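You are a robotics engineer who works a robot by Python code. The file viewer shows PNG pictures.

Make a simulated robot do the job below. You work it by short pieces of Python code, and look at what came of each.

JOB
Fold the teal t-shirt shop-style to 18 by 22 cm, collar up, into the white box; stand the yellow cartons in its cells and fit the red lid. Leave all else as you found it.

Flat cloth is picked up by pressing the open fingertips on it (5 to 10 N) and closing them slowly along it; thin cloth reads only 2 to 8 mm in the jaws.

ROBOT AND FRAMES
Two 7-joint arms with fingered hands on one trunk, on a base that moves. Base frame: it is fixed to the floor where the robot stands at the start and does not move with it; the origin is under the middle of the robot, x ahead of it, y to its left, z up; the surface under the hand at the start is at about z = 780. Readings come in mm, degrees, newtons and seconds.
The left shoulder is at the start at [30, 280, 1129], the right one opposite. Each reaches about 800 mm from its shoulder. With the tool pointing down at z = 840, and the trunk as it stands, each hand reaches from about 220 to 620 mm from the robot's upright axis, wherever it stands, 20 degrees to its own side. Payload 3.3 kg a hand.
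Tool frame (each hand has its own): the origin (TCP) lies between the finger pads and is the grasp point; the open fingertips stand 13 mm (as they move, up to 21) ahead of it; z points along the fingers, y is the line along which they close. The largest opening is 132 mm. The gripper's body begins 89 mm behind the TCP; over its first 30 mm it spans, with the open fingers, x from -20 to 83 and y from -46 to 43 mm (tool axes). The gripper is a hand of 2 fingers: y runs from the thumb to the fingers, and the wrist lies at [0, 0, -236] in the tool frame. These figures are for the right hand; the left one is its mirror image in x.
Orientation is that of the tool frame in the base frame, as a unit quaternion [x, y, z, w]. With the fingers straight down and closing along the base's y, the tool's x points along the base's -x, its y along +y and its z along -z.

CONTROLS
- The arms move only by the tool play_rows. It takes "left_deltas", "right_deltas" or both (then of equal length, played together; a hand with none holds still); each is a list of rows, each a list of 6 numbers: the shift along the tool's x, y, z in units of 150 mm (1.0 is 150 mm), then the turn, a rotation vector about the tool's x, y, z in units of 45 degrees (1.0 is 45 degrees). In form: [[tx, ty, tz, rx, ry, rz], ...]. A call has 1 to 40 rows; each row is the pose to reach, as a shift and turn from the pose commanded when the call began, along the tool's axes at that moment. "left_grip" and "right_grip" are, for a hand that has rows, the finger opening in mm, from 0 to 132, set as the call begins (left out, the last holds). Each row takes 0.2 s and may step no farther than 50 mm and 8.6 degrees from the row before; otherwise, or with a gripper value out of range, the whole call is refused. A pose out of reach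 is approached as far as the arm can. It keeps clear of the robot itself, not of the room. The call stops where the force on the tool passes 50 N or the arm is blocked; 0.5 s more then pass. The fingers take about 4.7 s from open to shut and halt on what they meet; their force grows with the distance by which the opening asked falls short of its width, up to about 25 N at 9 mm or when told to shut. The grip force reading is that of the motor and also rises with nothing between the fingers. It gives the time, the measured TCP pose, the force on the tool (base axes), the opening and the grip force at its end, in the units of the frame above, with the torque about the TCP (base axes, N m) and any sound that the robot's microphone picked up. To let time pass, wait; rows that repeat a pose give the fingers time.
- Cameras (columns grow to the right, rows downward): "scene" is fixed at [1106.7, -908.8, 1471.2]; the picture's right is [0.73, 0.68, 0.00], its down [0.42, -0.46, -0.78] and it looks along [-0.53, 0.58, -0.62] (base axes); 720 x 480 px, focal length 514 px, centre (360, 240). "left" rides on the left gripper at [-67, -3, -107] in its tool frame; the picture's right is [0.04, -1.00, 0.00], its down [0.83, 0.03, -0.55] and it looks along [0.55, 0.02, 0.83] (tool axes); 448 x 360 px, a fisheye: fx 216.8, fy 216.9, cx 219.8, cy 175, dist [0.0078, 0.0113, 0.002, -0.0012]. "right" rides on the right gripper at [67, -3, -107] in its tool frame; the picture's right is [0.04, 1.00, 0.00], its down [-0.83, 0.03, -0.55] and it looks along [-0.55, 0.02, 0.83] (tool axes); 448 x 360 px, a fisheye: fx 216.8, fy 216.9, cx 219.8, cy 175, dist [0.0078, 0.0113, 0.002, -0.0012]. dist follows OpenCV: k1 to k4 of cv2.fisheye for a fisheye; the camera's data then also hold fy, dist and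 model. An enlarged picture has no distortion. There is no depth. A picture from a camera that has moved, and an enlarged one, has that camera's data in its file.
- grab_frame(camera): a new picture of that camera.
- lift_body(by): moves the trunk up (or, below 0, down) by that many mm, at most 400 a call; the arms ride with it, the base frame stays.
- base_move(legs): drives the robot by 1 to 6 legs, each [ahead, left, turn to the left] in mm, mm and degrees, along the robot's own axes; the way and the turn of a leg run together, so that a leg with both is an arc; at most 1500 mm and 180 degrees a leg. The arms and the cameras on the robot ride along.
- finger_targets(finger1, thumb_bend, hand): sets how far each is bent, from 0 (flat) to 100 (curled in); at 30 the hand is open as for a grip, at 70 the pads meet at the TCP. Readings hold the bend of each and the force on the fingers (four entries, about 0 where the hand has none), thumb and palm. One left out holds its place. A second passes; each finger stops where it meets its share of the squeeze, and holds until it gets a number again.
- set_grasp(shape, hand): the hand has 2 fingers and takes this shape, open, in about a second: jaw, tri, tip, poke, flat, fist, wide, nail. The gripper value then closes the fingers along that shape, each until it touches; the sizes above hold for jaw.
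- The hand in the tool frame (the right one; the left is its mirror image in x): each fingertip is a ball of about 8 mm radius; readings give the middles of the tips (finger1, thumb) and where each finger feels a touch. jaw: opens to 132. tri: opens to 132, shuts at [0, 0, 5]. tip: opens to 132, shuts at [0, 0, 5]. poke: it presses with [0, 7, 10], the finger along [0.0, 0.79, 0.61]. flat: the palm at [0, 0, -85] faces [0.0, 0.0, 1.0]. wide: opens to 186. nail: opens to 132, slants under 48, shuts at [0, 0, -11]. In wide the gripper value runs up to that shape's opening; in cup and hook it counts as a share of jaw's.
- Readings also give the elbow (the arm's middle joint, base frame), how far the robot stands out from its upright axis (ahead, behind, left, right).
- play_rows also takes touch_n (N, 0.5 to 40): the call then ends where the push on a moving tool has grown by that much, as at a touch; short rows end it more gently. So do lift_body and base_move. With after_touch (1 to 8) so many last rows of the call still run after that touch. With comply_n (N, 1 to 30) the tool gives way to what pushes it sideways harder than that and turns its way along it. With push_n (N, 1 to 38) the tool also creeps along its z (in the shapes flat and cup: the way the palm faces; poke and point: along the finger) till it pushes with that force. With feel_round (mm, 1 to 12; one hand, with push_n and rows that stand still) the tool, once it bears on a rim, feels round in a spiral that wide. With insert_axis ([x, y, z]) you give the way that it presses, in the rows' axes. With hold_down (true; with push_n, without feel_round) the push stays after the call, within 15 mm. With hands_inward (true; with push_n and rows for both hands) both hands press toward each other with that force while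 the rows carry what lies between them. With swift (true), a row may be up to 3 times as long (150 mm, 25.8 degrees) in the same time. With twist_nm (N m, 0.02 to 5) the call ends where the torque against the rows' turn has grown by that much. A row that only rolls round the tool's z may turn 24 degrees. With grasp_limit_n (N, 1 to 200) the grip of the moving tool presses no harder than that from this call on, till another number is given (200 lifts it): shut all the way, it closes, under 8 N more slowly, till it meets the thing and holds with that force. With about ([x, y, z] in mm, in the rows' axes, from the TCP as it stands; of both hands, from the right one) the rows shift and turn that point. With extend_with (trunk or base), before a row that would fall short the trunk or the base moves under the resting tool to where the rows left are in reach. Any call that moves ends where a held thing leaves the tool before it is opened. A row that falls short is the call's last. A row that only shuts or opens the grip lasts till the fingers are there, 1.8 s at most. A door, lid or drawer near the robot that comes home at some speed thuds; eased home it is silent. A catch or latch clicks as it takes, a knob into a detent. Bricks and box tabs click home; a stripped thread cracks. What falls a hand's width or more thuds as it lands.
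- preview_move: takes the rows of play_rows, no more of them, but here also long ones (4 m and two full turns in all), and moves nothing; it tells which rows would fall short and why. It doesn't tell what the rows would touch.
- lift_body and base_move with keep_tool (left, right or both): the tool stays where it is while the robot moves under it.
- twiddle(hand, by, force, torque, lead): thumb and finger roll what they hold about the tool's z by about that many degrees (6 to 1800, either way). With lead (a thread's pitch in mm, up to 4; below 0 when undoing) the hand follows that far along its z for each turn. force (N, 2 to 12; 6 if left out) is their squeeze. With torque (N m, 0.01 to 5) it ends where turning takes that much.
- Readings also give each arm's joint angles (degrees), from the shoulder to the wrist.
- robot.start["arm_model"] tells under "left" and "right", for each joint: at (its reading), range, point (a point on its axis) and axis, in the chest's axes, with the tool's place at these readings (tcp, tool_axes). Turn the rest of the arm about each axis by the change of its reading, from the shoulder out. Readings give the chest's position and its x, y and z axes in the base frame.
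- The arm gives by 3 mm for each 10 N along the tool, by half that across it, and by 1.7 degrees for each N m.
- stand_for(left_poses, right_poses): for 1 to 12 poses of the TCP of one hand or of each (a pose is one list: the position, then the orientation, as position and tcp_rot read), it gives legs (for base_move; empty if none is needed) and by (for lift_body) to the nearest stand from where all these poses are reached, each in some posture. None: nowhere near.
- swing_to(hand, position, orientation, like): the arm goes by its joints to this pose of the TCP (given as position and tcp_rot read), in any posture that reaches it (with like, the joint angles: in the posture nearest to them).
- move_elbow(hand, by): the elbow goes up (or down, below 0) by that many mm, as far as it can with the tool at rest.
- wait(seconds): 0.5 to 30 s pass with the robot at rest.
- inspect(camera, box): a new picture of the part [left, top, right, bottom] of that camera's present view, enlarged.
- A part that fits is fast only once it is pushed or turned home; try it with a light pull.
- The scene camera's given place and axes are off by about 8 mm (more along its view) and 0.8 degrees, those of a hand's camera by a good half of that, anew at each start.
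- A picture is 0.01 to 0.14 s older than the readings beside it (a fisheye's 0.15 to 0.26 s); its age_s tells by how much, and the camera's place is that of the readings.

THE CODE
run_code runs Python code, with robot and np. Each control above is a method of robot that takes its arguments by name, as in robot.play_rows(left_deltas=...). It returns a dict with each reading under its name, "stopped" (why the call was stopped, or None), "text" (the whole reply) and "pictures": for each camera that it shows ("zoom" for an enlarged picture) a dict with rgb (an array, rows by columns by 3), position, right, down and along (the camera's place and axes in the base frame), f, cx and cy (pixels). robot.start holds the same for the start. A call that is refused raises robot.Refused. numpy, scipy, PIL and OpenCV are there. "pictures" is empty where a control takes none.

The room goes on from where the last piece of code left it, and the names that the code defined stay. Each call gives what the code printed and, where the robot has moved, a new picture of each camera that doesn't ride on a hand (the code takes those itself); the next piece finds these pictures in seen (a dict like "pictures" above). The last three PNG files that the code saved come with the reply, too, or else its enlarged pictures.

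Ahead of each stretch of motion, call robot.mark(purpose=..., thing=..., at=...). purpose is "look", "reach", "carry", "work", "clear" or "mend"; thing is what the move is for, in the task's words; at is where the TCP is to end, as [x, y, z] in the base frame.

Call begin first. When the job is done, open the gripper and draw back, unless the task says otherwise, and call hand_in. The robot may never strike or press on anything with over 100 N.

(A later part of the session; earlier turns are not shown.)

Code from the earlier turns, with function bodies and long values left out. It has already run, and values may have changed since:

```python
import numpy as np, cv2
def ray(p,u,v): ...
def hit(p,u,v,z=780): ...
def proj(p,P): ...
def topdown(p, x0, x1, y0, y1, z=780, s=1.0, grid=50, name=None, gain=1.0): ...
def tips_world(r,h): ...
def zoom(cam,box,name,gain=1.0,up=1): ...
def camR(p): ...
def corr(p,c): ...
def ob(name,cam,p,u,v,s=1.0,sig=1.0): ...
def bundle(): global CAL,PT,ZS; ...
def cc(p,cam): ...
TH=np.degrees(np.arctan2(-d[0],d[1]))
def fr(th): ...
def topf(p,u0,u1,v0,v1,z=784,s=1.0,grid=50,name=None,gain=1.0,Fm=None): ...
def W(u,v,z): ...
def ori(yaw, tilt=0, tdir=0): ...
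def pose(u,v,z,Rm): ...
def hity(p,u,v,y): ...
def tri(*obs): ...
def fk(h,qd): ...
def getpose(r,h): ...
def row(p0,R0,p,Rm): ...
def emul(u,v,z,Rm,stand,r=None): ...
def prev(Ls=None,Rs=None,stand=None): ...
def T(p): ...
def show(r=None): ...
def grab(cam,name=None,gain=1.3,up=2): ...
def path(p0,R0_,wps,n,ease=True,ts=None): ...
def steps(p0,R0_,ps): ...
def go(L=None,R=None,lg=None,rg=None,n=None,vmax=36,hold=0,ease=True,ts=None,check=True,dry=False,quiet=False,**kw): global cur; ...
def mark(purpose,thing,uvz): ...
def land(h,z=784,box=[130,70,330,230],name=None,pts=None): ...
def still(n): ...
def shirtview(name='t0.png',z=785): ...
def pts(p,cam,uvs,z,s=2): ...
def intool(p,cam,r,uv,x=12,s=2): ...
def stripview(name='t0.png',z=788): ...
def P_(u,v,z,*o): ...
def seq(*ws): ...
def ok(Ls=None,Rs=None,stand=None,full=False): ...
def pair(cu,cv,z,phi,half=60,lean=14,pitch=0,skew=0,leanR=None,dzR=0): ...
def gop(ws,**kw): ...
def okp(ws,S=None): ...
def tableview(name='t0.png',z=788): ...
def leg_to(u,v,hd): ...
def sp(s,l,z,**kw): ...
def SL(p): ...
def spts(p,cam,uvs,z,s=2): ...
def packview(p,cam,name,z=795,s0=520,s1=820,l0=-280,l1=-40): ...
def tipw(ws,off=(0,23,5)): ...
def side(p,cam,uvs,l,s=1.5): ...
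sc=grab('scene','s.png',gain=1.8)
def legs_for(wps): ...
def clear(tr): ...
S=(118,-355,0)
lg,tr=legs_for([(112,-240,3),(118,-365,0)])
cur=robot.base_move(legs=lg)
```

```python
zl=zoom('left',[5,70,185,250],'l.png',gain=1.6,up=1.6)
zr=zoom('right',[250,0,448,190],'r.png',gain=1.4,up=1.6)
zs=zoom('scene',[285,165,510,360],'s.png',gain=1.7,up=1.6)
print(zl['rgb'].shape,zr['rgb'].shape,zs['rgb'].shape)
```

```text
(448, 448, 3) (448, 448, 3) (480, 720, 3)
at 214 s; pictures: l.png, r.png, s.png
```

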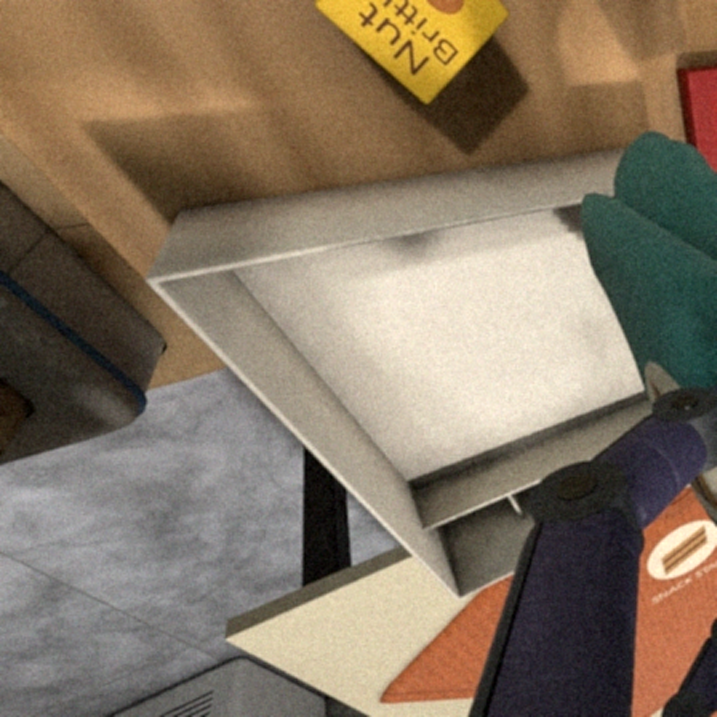

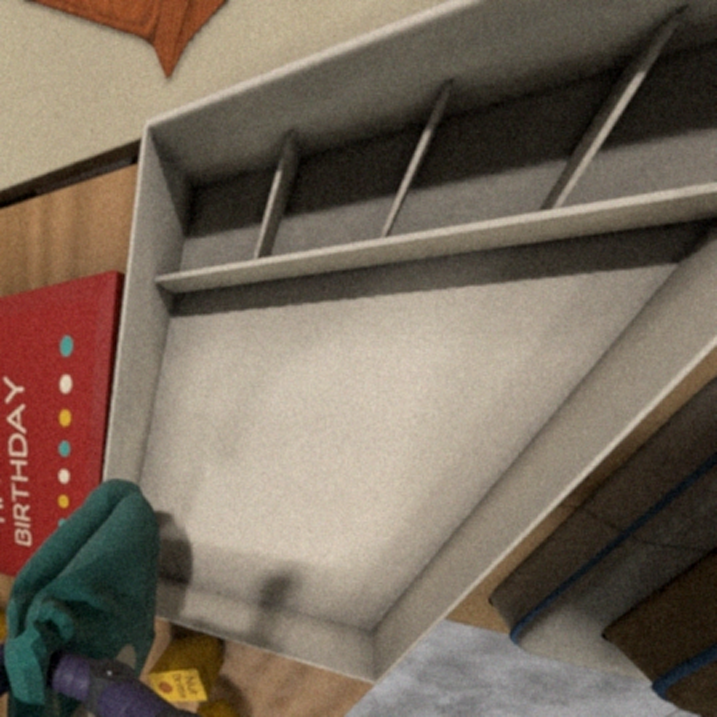

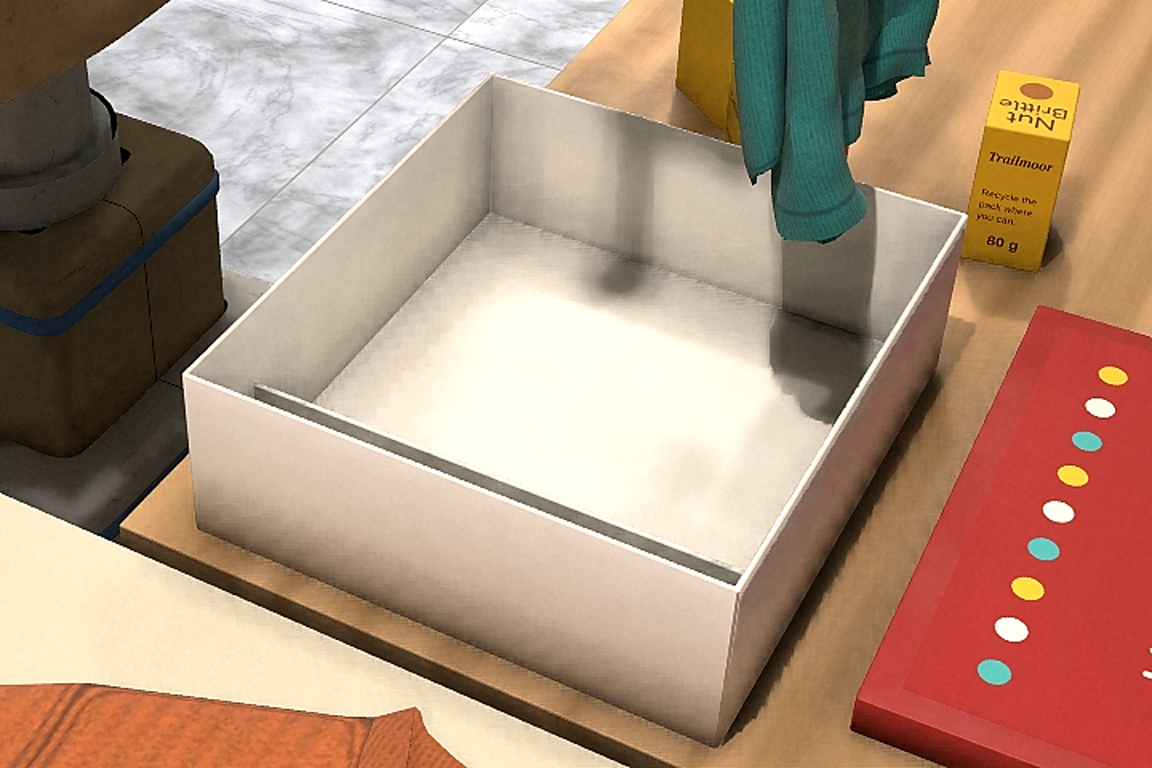

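```python
def tr3(*obs,s=1.6):
    X,e=tri(*[(cc(p,c),(u+.5)/s-.5,(v+.5)/s-.5) for p,c,u,v in obs]); return T(X).round(1),np.round(e,1)
print('NL top',tr3((zl,'left',148,279),(zr,'right',376,683),(zs,'scene',493,74)))
print('NR top',tr3((zl,'left',461,598),(zs,'scene',183,374)))
print('FR top',tr3((zr,'right',145,123),(zs,'scene',738,592)))
print('div near top',tr3((zl,'left',425,528),(zs,'scene',256,385)))
print('NL floor',tr3((zr,'right',372,630),(zs,'scene',491,212)))
print('left cam'); pts(zl,'left',[(148,279),(461,598)],877.5,1.6); pts(zl,'left',[(408,482),(640,392)],783,1.6)
print('right cam'); pts(zr,'right',[(376,683),(145,123)],877.5,1.6); pts(zr,'right',[(372,630),(192,187)],783,1.6)
print('scene'); pts(zs,'scene',[(493,74),(183,374),(738,592),(966,214)],877.5,1.6)
topf(cc(zr,'right'),400,700,-600,-480,z=820,s=3,grid=20,name='r2.png',gain=1.6)
```

```text
NL top (array([ 411.4, -289.9,  876.8]), array([0.5, 1. , 0.7]))
NR top (array([ 411.6, -585.7,  877.7]), array([1.3, 1.3]))
FR top (array([ 680.1, -586.6,  876.3]), array([0.6, 0.6]))
div near top (array([ 413.5, -533.7,  833.8]), array([0.7, 0.7]))
NL floor (array([ 413.2, -292.8,  786.2]), array([0.8, 0.8]))
left cam
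(148, 279) [ 412.  -289.3  877.5]
(461, 598) [ 412.9 -585.   877.5]
(408, 482) [ 412.5 -521.5  783. ]
(640, 392) [ 630.  -521.3  783. ]
right cam
(376, 683) [ 411.4 -291.4  877.5]
(145, 123) [ 679.  -586.5  877.5]
(372, 630) [ 411.6 -291.6  783. ]
(192, 187) [ 679.5 -584.6  783. ]
scene
(493, 74) [ 411.8 -289.7  877.5]
(183, 374) [ 409.8 -585.1  877.5]
(738, 592) [ 680.9 -587.2  877.5]
(966, 214) [ 680.4 -290.3  877.5]
at 214 s; pictures: r2.png
```

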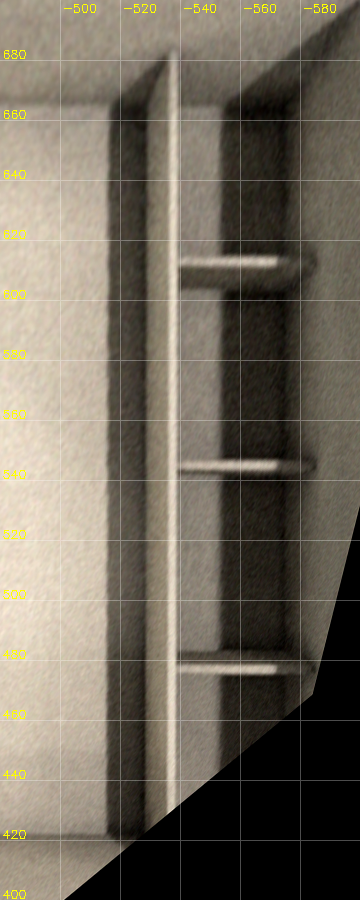

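```python
for u_,z_,pt in ((470,1060,5),(450,1020,0),(450,1020,-10),(440,1010,-15),(480,985,-10),(520,950,-10),(560,910,-5),(560,910,0),(600,860,0),(625,815,0),(625,815,4),(635,808,6)):
    print(u_,z_,pt,okp([pair(530,-405,1110,0,half=62,lean=10,pitch=25),pair(u_,-412,z_,0,half=62,lean=10,pitch=pt)]))
```

```text
470 1060 5 ok
450 1020 0 ok
450 1020 -10 ok
440 1010 -15 ok
480 985 -10 ok
520 950 -10 ok
560 910 -5 ok
560 910 0 ok
600 860 0 ok
625 815 0 left hand would fall short: row 2 (row 2: the arm would meet the robot's body; short by 14.0 mm and 1.0 
625 815 4 ok
635 808 6 ok
at 214 s; pictures: scene
```

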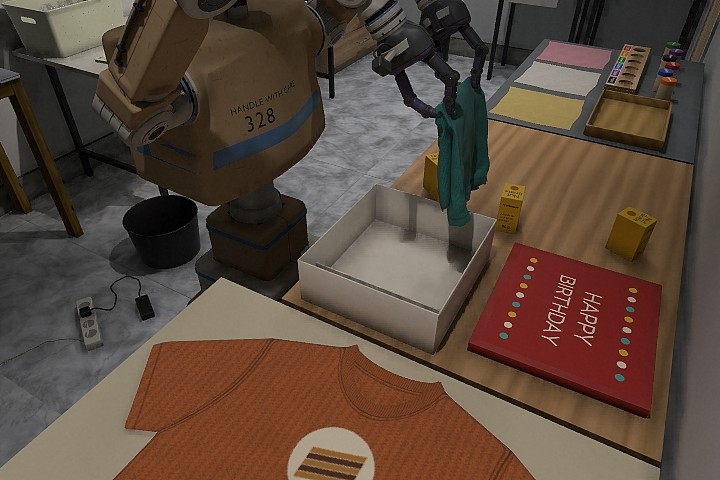

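```python
VC=-412
def bp(u,z,pt,lean=10,v=None,half=62): return pair(u,VC if v is None else v,z,0,half=half,lean=lean,pitch=pt)
gop([bp(530,1112,24,v=-402),bp(482,1070,5),bp(460,1015,-10)],vmax=26)
zs=zoom('scene',[285,60,510,360],'s.png',gain=1.8,up=1.6)
pl=grab('left','l.png',gain=1.4); pr=grab('right','r.png',gain=1.4)
```

```text
rows 12
t 217.4 stopped None
left uvz [ 459.1 -349.7 1015.2] z [-0.17, -0.18, -0.97] y [-0.99, 0.02, 0.17] F [-0.2 -0.5 -0.1] w 9.8 gf 24.7 tips [[-0.1, 9.8, 3.7], [0.3, -9.2, 2.6]] ff [0.0, 0.0, 0.1, 0.0, 0.0, 0.0] q [130.8, -0.2, -102.8, 82.9, -69.4, 49.6, 0.2]
right uvz [ 459.7 -473.7 1014.7] z [-0.17, 0.17, -0.97] y [-0.99, -0.02, 0.17] F [-0.5  0.8 -0.1] w 8.8 gf 25.4 tips [[-0.3, 9.3, 3.9], [0.3, -10.3, 2.5]] ff [0.0, 0.0, 0.0, 0.0, 0.0, 0.0] q [134.2, 17.5, -107.5, 99.2, -67.9, 48.7, -2.6]
base [ 119.5 -365.7] 0.12 chest [ 133.3 -363.6 1127.6]
   left joints allow a turn about the tool's z of [210.0, -180.0]
   right joints allow a turn about the tool's z of [180.0, -190.0]
at 218 s; pictures: scene, s.png, l.png, r.png
```

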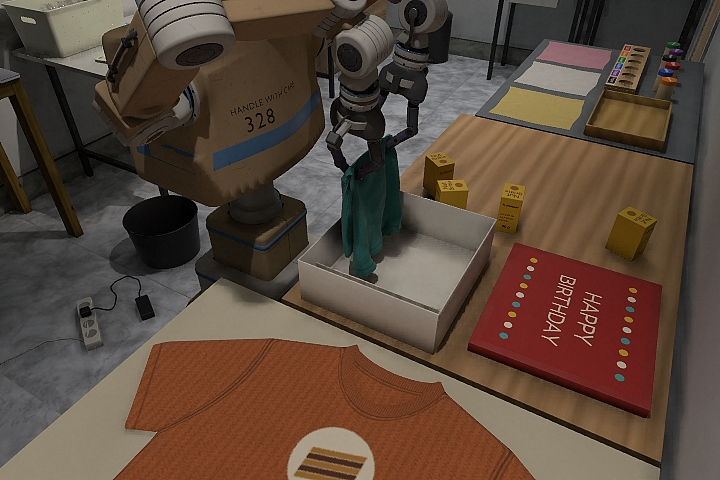

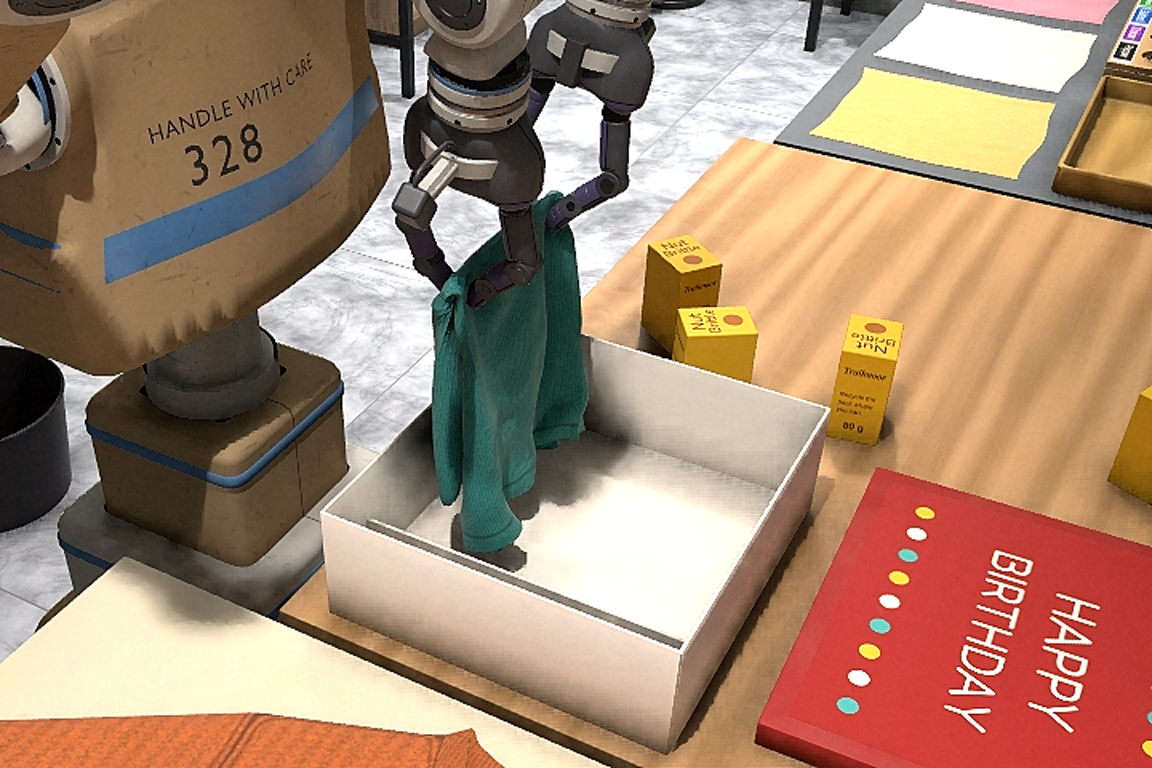

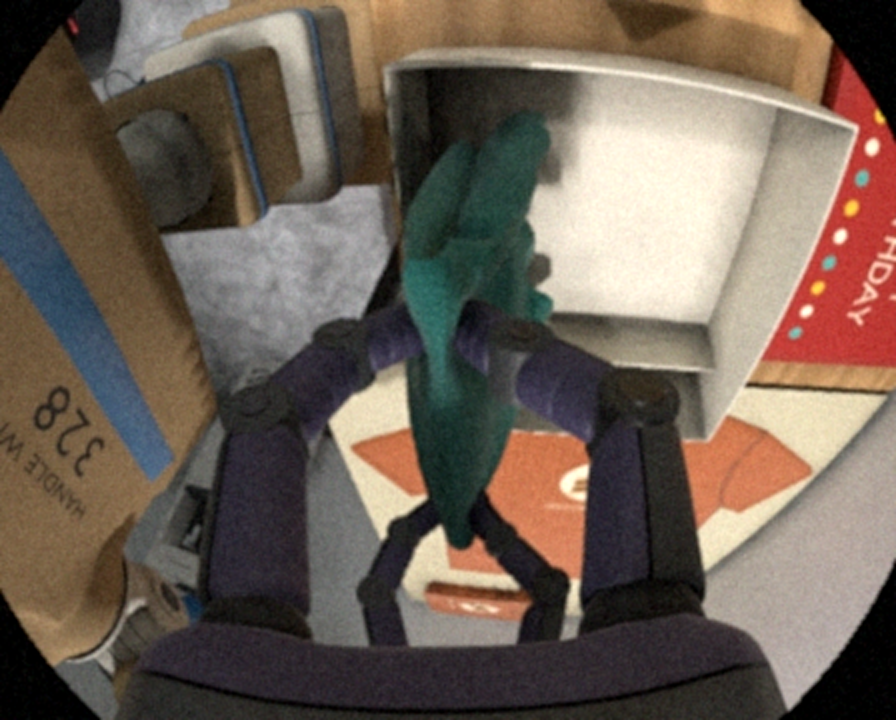

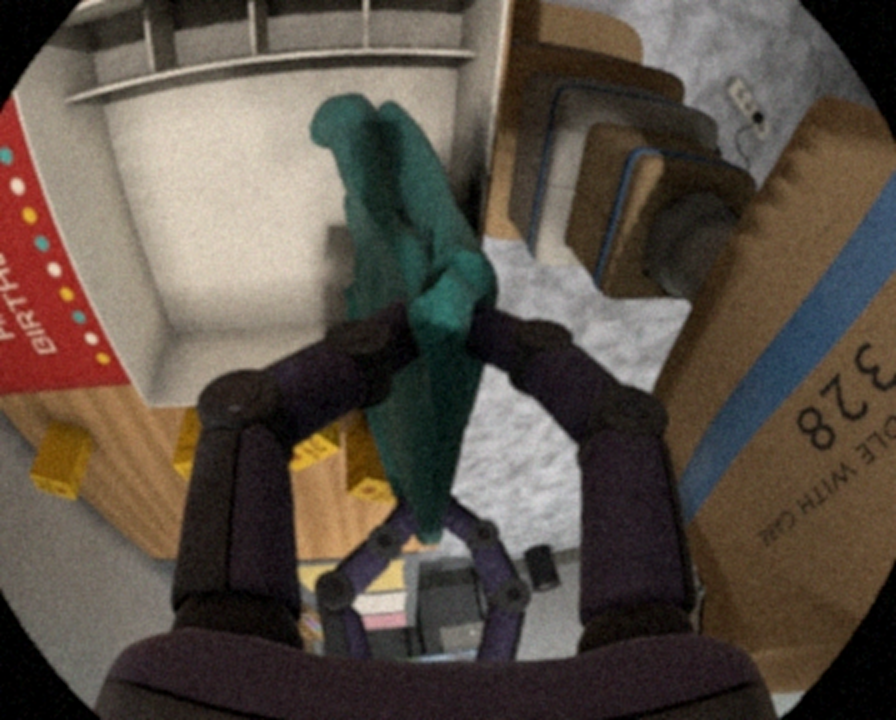

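```python
def t2(*obs):
    X,e=tri(*[(cc(p,c),(u+.5)/s-.5,(v+.5)/s-.5) for p,c,u,v,s in obs]); return T(X).round(1),np.round(e,1)
print('hem right far',t2((zs,'scene',522,530,1.6),(pr,'right',311,135,2)))
print('hem right near',t2((zs,'scene',465,548,1.6),(pr,'right',355,95,2)))
print('shoulder right',t2((zs,'scene',449,505,1.6),(pr,'right',392,103,2)))
print('hem left far',t2((zs,'scene',585,430,1.6),(pl,'left',548,130,2)))
print('left cam'); pts(pl,'left',[(465,145),(530,113)],825); pts(pl,'left',[(535,235)],810)
```

```text
hem right far (array([ 513.9, -482. ,  826.8]), array([1., 1.]))
hem right near (array([ 482.8, -506.7,  815.4]), array([2.3, 2.3]))
shoulder right (array([ 464. , -504.6,  847.3]), array([1.4, 1.4]))
hem left far (array([ 499.6, -340.6,  822.8]), array([0.9, 0.9]))
left cam
(465, 145) [ 446.1 -351.8  825. ]
(530, 113) [ 488.5 -328.7  825. ]
(535, 235) [ 496.1 -427.4  810. ]
at 218 s; pictures: none, as the robot has not moved
```

```python
for pt in (-15,-20,-25,-30):
    print(pt,okp([bp(440,995,pt),bp(480,970,pt+3),bp(540,925,-10),bp(590,870,-2),bp(620,815,4)]))
print([ (j['range']) for j in robot.start['arm_model']['right']['joints']] if 'joints' in robot.start['arm_model']['right'] else robot.start['arm_model']['right'])
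```

```text
-15 ok
-20 ok
-25 ok
-30 ok
{'at': [129.95, 7.79, -112.27, 93.76, -71.03, 35.58, 84.64], 'range': [[-66.0, 170.0], [-23.0, 147.0], [-147.0, 147.0], [2.0, 144.0], [-84.0, 84.0], [-115.0, 115.0], [-172.0, 172.0]], 'point': [[15.5, -214.7, 0.7], [15.5, -280.8, 0.7], [81.7, -292.7, 56.5], [245.6, -294.4, 180.9], [325.0, -113.6, 149.1], [369.0, -117.4, 93.8], [371.9, -117.4, 38.9]], 'axis': [[0.0, -1.0, -0.0005], [0.6452, 0.0004, -0.764], [0.757, -0.1358, 0.6391], [-0.5578, 0.375, 0.7404], [0.7777, -0.0753, 0.6241], [0.0927, 0.9957, 0.0046], [0.0532, -0.0003, -0.9986]], 'slides': [False, False, False, False, False, False, False], 'tcp': [381.6, -117.5, -142.2], 'tool_axes': [[-0.9986, -0.0005, -0.0532], [-0.0005, 1.0, -0.0003], [0.0532, -0.0003, -0.9986]]}
at 218 s; pictures: scene
```

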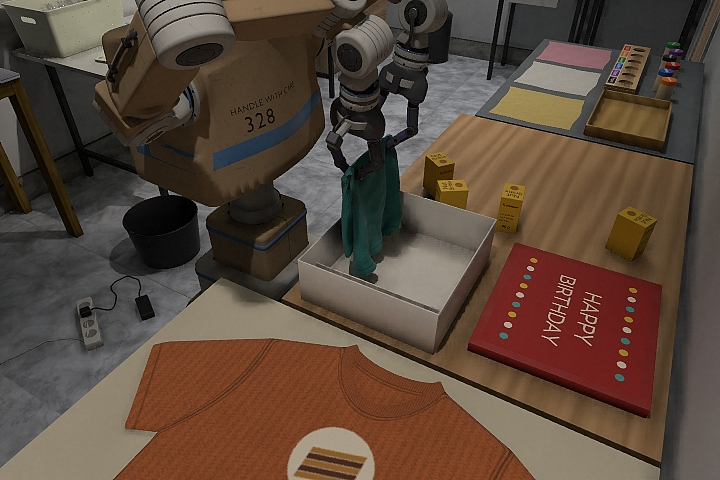

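```python
gop([bp(439,990,-27),bp(472,974,-27),bp(512,946,-22)],n=8,ts=[0,0.4,0.68,1])
zs=zoom('scene',[285,90,510,360],'s.png',gain=1.8,up=1.6)
pl=grab('left','l.png',gain=1.5); pr=grab('right','r.png',gain=1.5)
```

```text
rows 8
t 221.4 stopped None
left uvz [ 513.1 -350.2  946.3] z [-0.38, -0.16, -0.91] y [-0.93, 0.03, 0.38] F [-0.  -0.1  0. ] w 9.4 gf 24.7 tips [[-0.1, 9.8, 3.7], [-0.9, -8.4, 1.8]] ff [0.0, 0.0, 0.0, 0.0, 0.0, 0.0] q [122.9, -14.4, -135.6, 57.3, -42.7, 75.5, -1.8]
right uvz [ 512.4 -473.5  946.3] z [-0.38, 0.17, -0.91] y [-0.93, -0.03, 0.38] F [-0.3  0.5 -0.3] w 9.0 gf 25.0 tips [[-0.2, 11.2, 4.9], [0.3, -9.2, 3.3]] ff [0.1, 0.0, 0.1, 0.1, 0.1, 0.0] q [123.3, 1.5, -129.2, 68.9, -64.6, 66.0, -23.4]
base [ 119.5 -365.7] 0.12 chest [ 134.1 -363.6 1128.2]
   left joints allow a turn about the tool's z of [200.0, 0.0]
   right joints allow a turn about the tool's z of [210.0, -170.0]
at 222 s; pictures: scene, s.png, l.png, r.png
```

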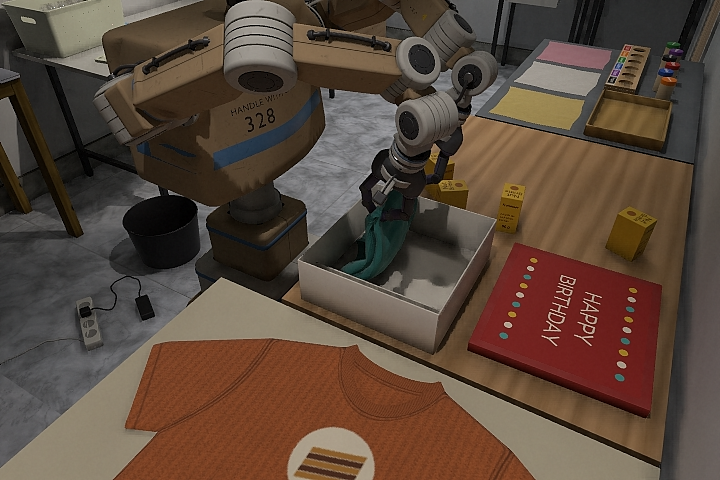

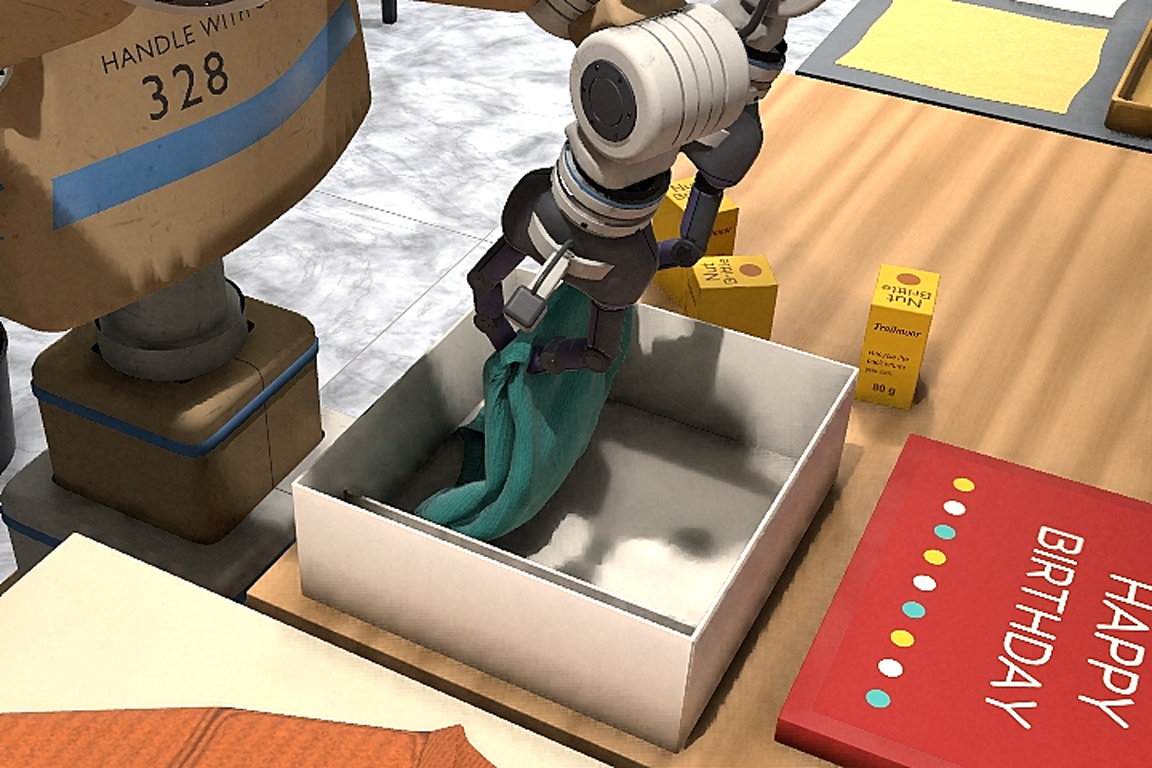

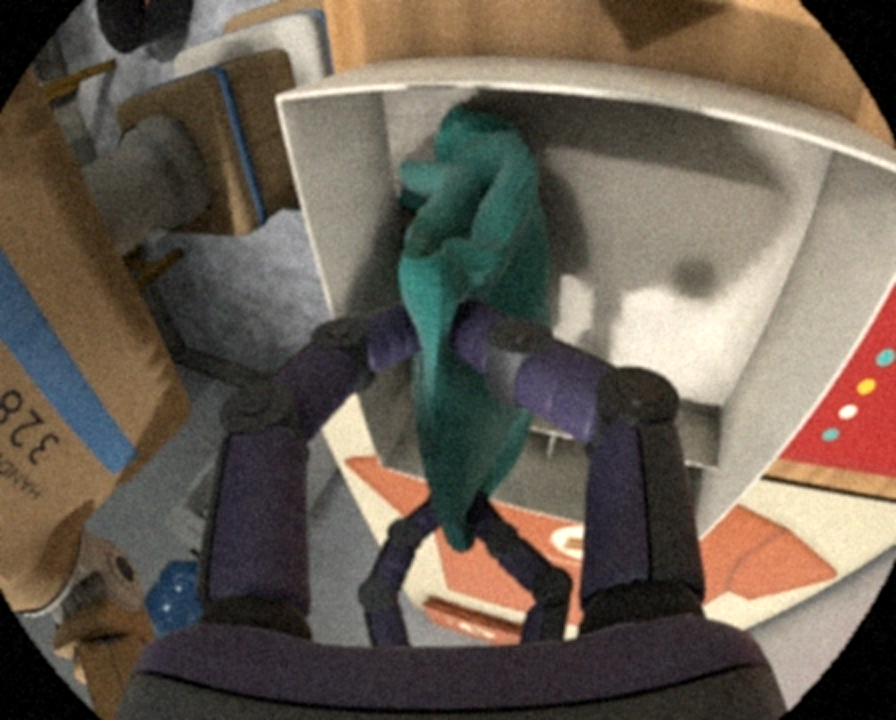

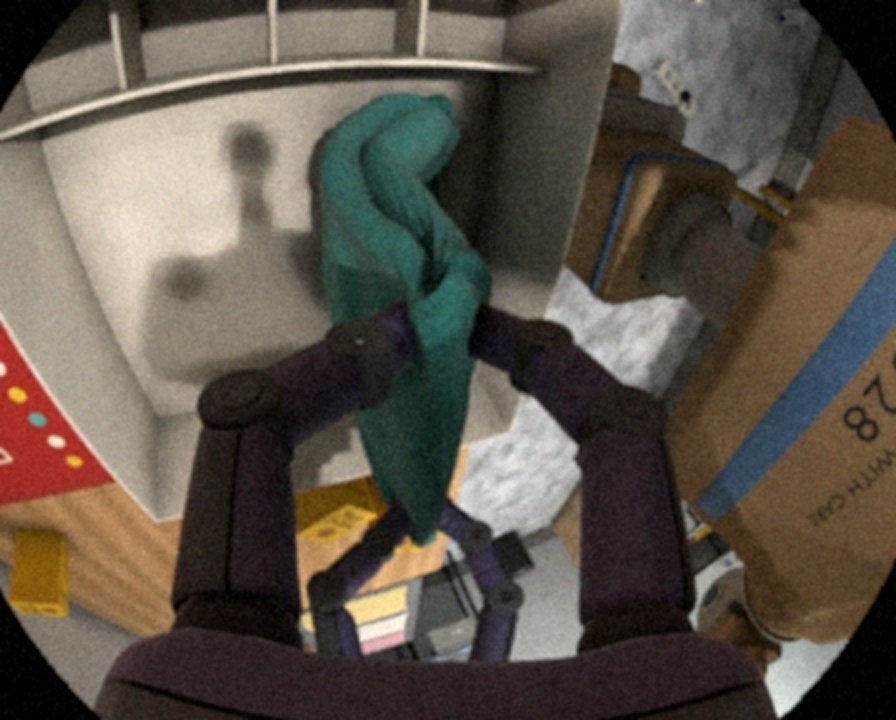

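```python
print('right cam'); pts(pr,'right',[(458,135),(447,100)],800)
print('left cam'); pts(pl,'left',[(402,175),(440,130)],798)
print(okp([bp(565,897,-11),bp(600,852,-2),bp(622,815,5,lean=8)]))
gop([bp(565,897,-11),bp(600,852,-2)],n=6)
zs=zoom('scene',[285,120,510,360],'s.png',gain=1.8,up=1.6)
pl=grab('left','l.png',gain=1.5); pr=grab('right','r.png',gain=1.5)
```

```text
right cam
(458, 135) [ 443.2 -489.1  800. ]
(447, 100) [ 452.  -510.6  800. ]
left cam
(402, 175) [ 428.3 -361.6  798. ]
(440, 130) [ 457.  -331.3  798. ]
ok
rows 6
t 223.5 stopped None
left uvz [ 599.5 -350.4  851.4] z [-0.04, -0.18, -0.98] y [-1.0, 0.0, 0.04] F [-0.2 -0.6  0.2] w 8.8 gf 25.1 tips [[-0.1, 9.8, 3.7], [-0.9, -8.4, 1.8]] ff [0.0, 0.0, 0.1, 0.1, 0.1, 0.1] q [111.5, -14.1, -134.4, 54.1, -43.7, 46.3, -7.3]
right uvz [ 600.  -474.2  852. ] z [-0.03, 0.17, -0.98] y [-1.0, -0.0, 0.03] F [-0.3  0.8  0.1] w 9.2 gf 25.1 tips [[-0.1, 10.6, 3.7], [-0.1, -10.0, 3.4]] ff [0.0, 0.0, 0.0, 0.1, 0.0, 0.1] q [112.3, 5.5, -125.7, 70.1, -53.9, 34.7, -18.9]
base [ 119.5 -365.7] 0.12 chest [ 134.3 -363.7 1127.5]
   left joints allow a turn about the tool's z of [180.0, -70.0]
   right joints allow a turn about the tool's z of [210.0, -170.0]
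at 224 s; pictures: scene, s.png, l.png, r.png
```

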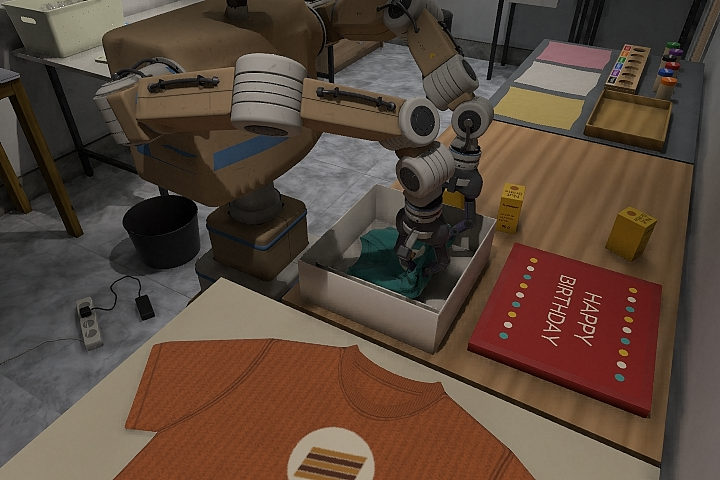

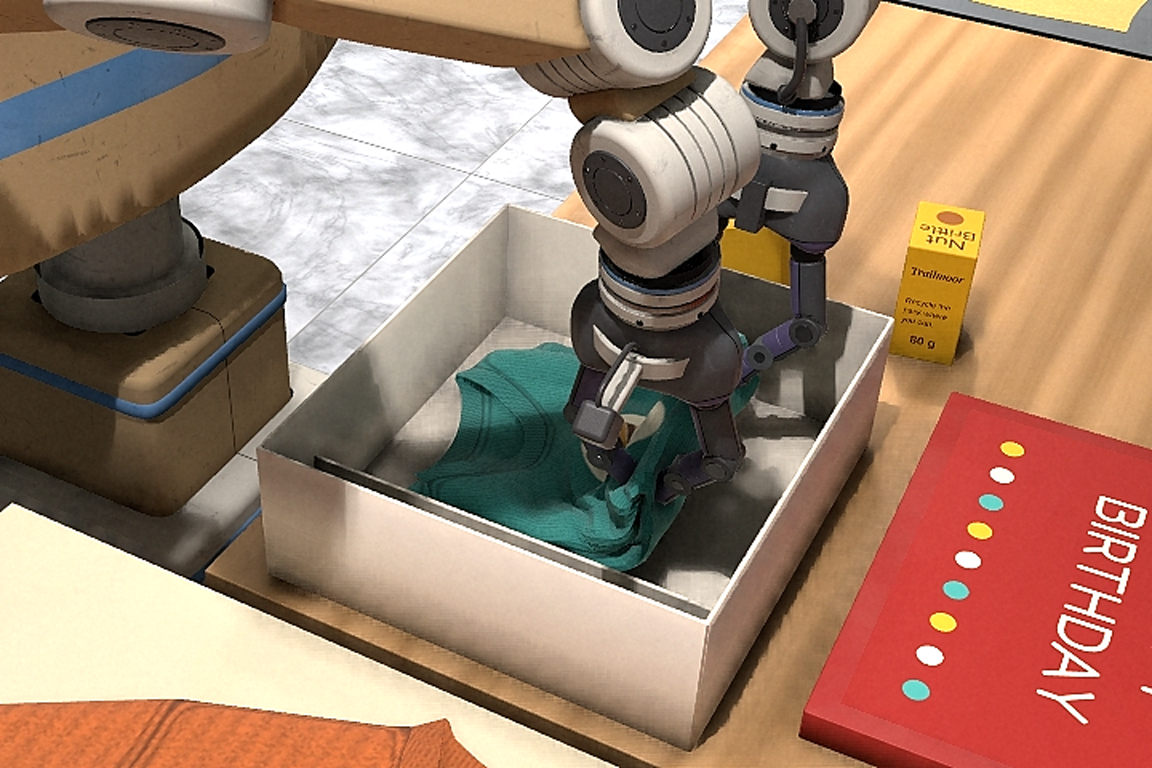

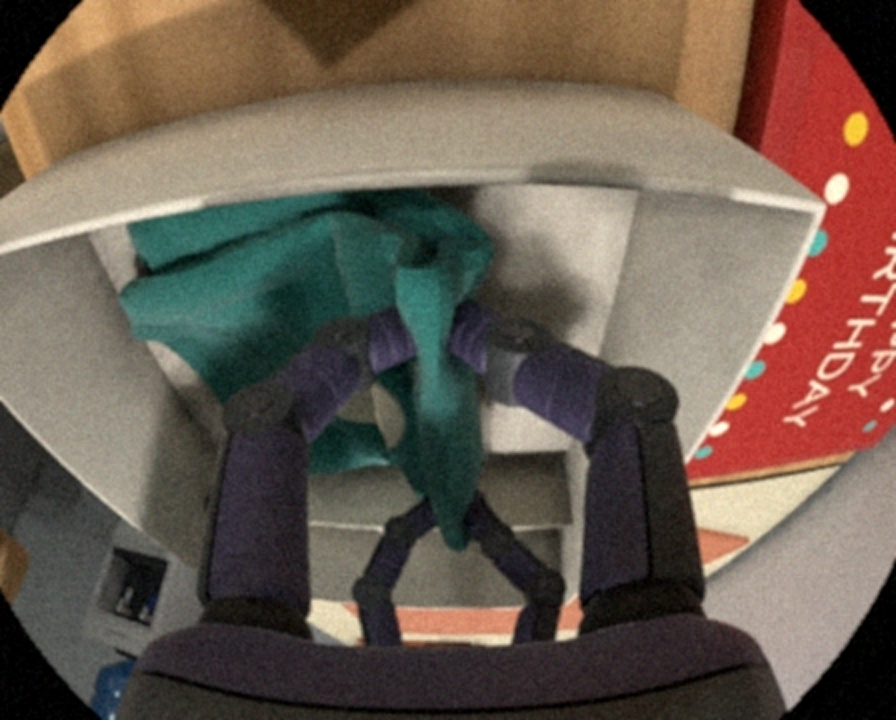

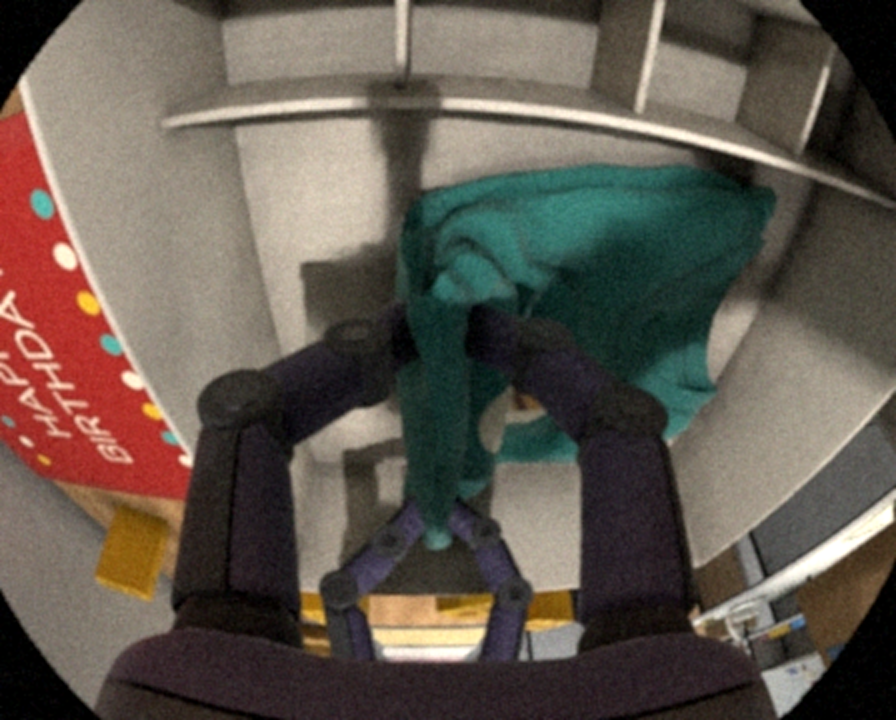

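```python
def toolhit(p,h,uv,x=0,s=2):
    q=cc(p,h); P,Rm=getpose(cur,h); o=Rm.T@(np.array(q['position'])-P); d=Rm.T@ray(q,(uv[0]+.5)/s-.5,(uv[1]+.5)/s-.5); t=(x-o[0])/d[0]; return (o+t*d).round(1)
print(toolhit(pl,'left',(683,400),x=-9),toolhit(pl,'left',(705,600),x=-5),toolhit(pr,'right',(198,405),x=9),toolhit(pr,'right',(173,600),x=5))
print('collar'); pts(pl,'left',[(120,295),(128,230)],795); pts(pr,'right',[(775,195),(716,390)],795)
gop([bp(624,817,5,lean=8)],n=4)
zs=zoom('scene',[285,120,510,360],'s.png',gain=1.8,up=1.6)
pl=grab('left','l.png',gain=1.5); pr=grab('right','r.png',gain=1.5)
```

```text
[ -9.  -53.4 -46. ] [ -5.  -41.2 -88.4] [  9.  -51.4 -44.6] [  5.  -40.4 -85.5]
collar
(120, 295) [ 426.  -366.4  795. ]
(128, 230) [ 453.7 -330.2  795. ]
(775, 195) [ 450.3 -512.3  795. ]
(716, 390) [ 419.  -382.1  795. ]
rows 4
t 225.2 stopped None
left uvz [ 624.8 -349.8  817.4] z [0.09, -0.14, -0.99] y [-1.0, -0.01, -0.09] F [-0.1 -0.5  0.6] w 8.7 gf 25.0 tips [[-0.1, 9.8, 3.7], [-0.9, -8.4, 1.8]] ff [0.0, 0.1, 0.1, 0.0, 0.0, 0.0] q [104.0, -15.9, -129.3, 48.0, -51.9, 32.8, -15.1]
right uvz [ 623.8 -473.3  817.3] z [0.08, 0.14, -0.99] y [-1.0, 0.0, -0.08] F [-0.5  1.   0.8] w 9.0 gf 24.5 tips [[-0.1, 10.6, 3.7], [-0.1, -10.0, 3.4]] ff [0.0, 0.0, 0.0, 0.1, 0.1, 0.1] q [108.0, 3.9, -127.2, 69.3, -50.3, 24.6, -18.2]
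base [ 119.5 -365.7] 0.12 chest [ 134.2 -363.7 1130.1]
   left joints allow a turn about the tool's z of [40.0, -50.0]
   right joints allow a turn about the tool's z of [210.0, -170.0]
at 225 s; pictures: scene, s.png, l.png, r.png
```

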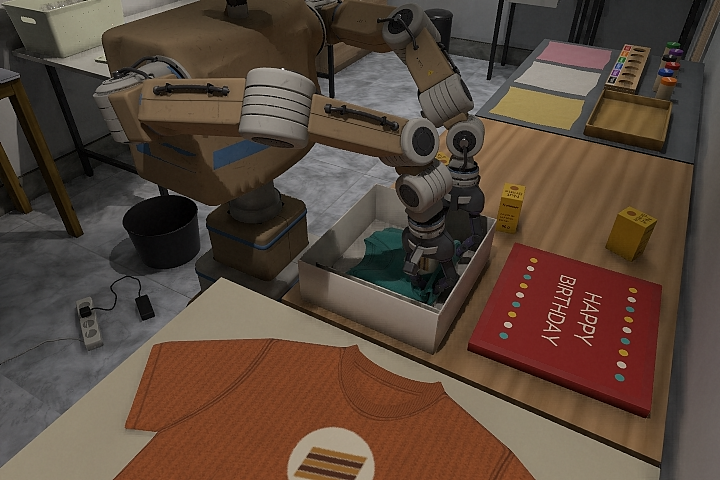

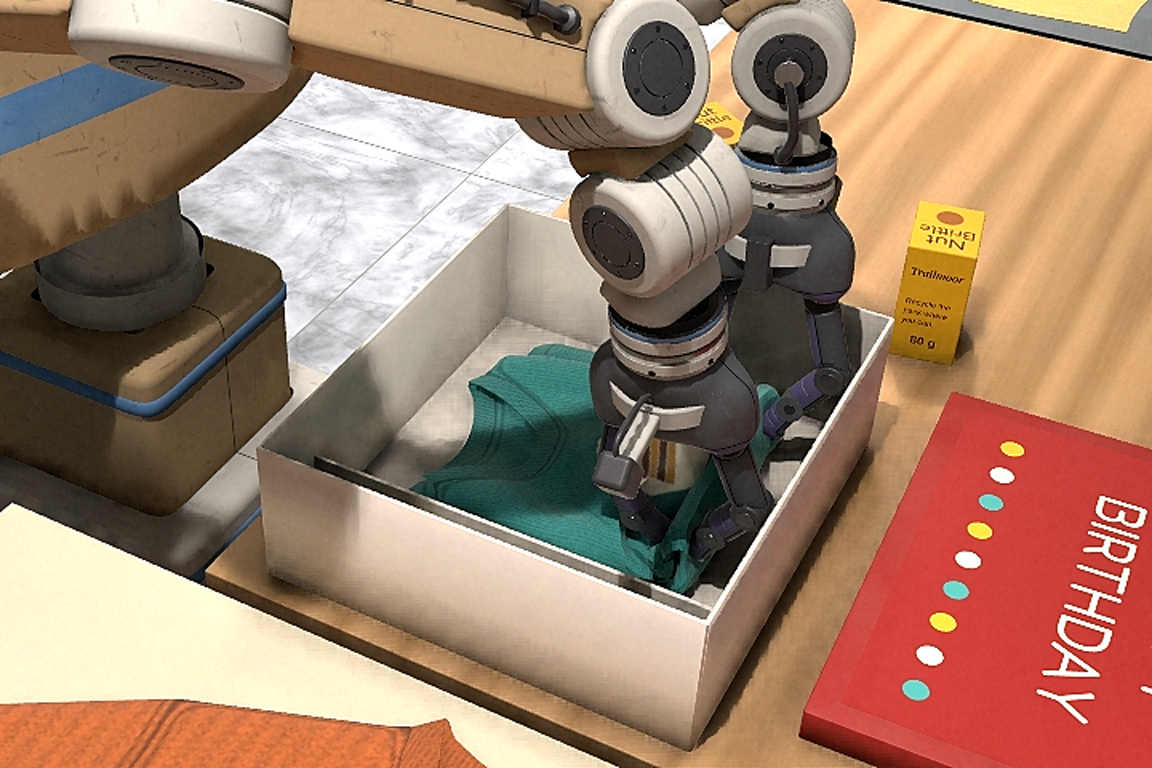

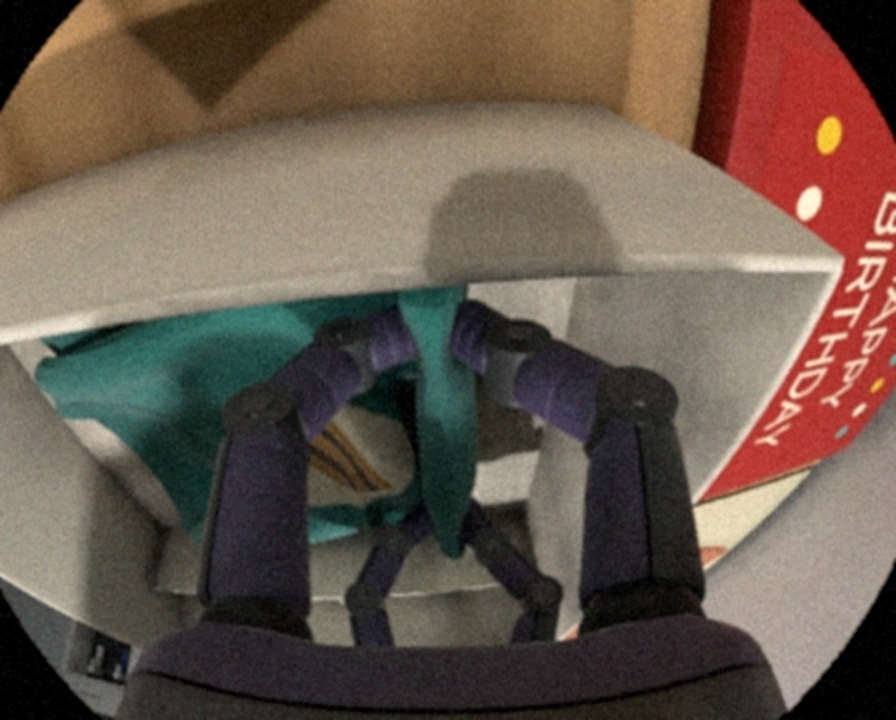

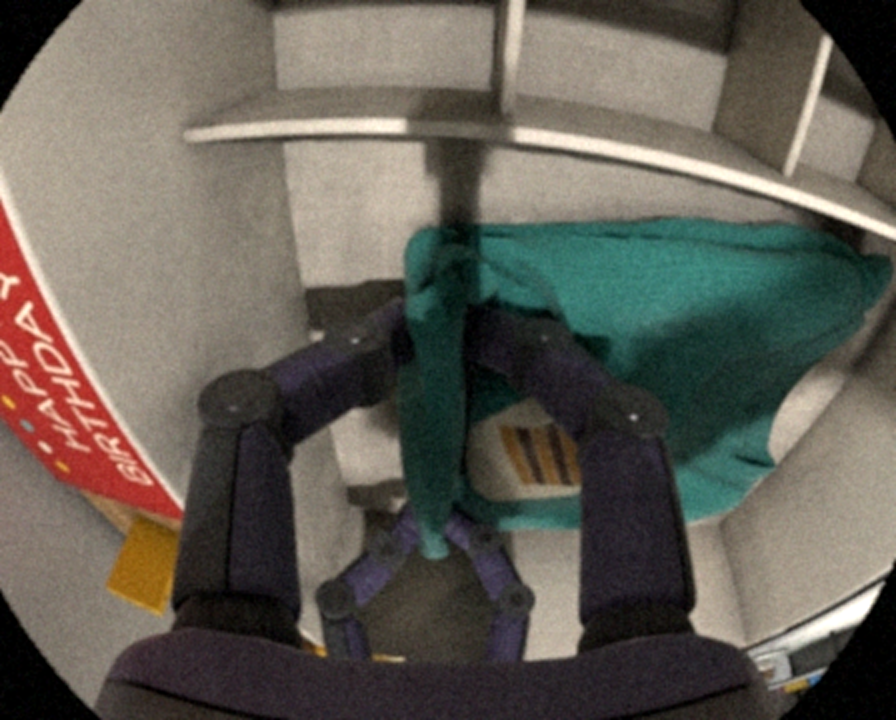

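```python
mark('clear','teal t-shirt',(610,-412,900))
gop([bp(620,820,6,lean=8)],n=3,ease=False,lg=27,rg=27,quiet=True)
gop([bp(619,850,6,lean=8),bp(608,890,6,lean=8)],n=4)
zs=zoom('scene',[285,120,510,360],'s.png',gain=1.8,up=1.6)
pl=grab('left','l.png',gain=1.5); pr=grab('right','r.png',gain=1.5)
```

```text
rows 4
t 227.5 stopped stopped in row 4 (left hand): the held thing left the tool; the commanded pose is now the measured one
left uvz [ 612.1 -349.7  880.3] z [0.11, -0.14, -0.98] y [-0.99, -0.01, -0.1] F [-0.2 -0.1  0.2] w 27.4 gf 0.1 tips [[-0.2, 22.0, 6.0], [0.2, -22.5, 4.9]] ff [0.0, 0.0, 0.1, 0.1, 0.1, 0.0] q [113.5, -11.7, -122.3, 58.2, -57.2, 32.3, -12.8]
right uvz [ 611.8 -474.3  879.7] z [0.11, 0.13, -0.99] y [-0.99, 0.01, -0.11] F [-0.3  0.6 -0.1] w 17.6 gf 0.1 tips [[-0.9, 14.8, 5.4], [-0.3, -16.8, 3.8]] ff [0.0, 0.0, 0.0, 0.0, 0.0, 0.1] q [117.8, 6.7, -124.7, 78.5, -53.4, 26.3, -13.5]
base [ 119.5 -365.7] 0.12 chest [ 134.5 -363.7 1128. ]
   left joints allow a turn about the tool's z of [80.0, -210.0]
   right joints allow a turn about the tool's z of [200.0, -170.0]
   stopped in row 4 (left hand) the held thing left the tool; the commanded pose is now the measured one
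at 228 s; pictures: scene, s.png, l.png, r.png
```

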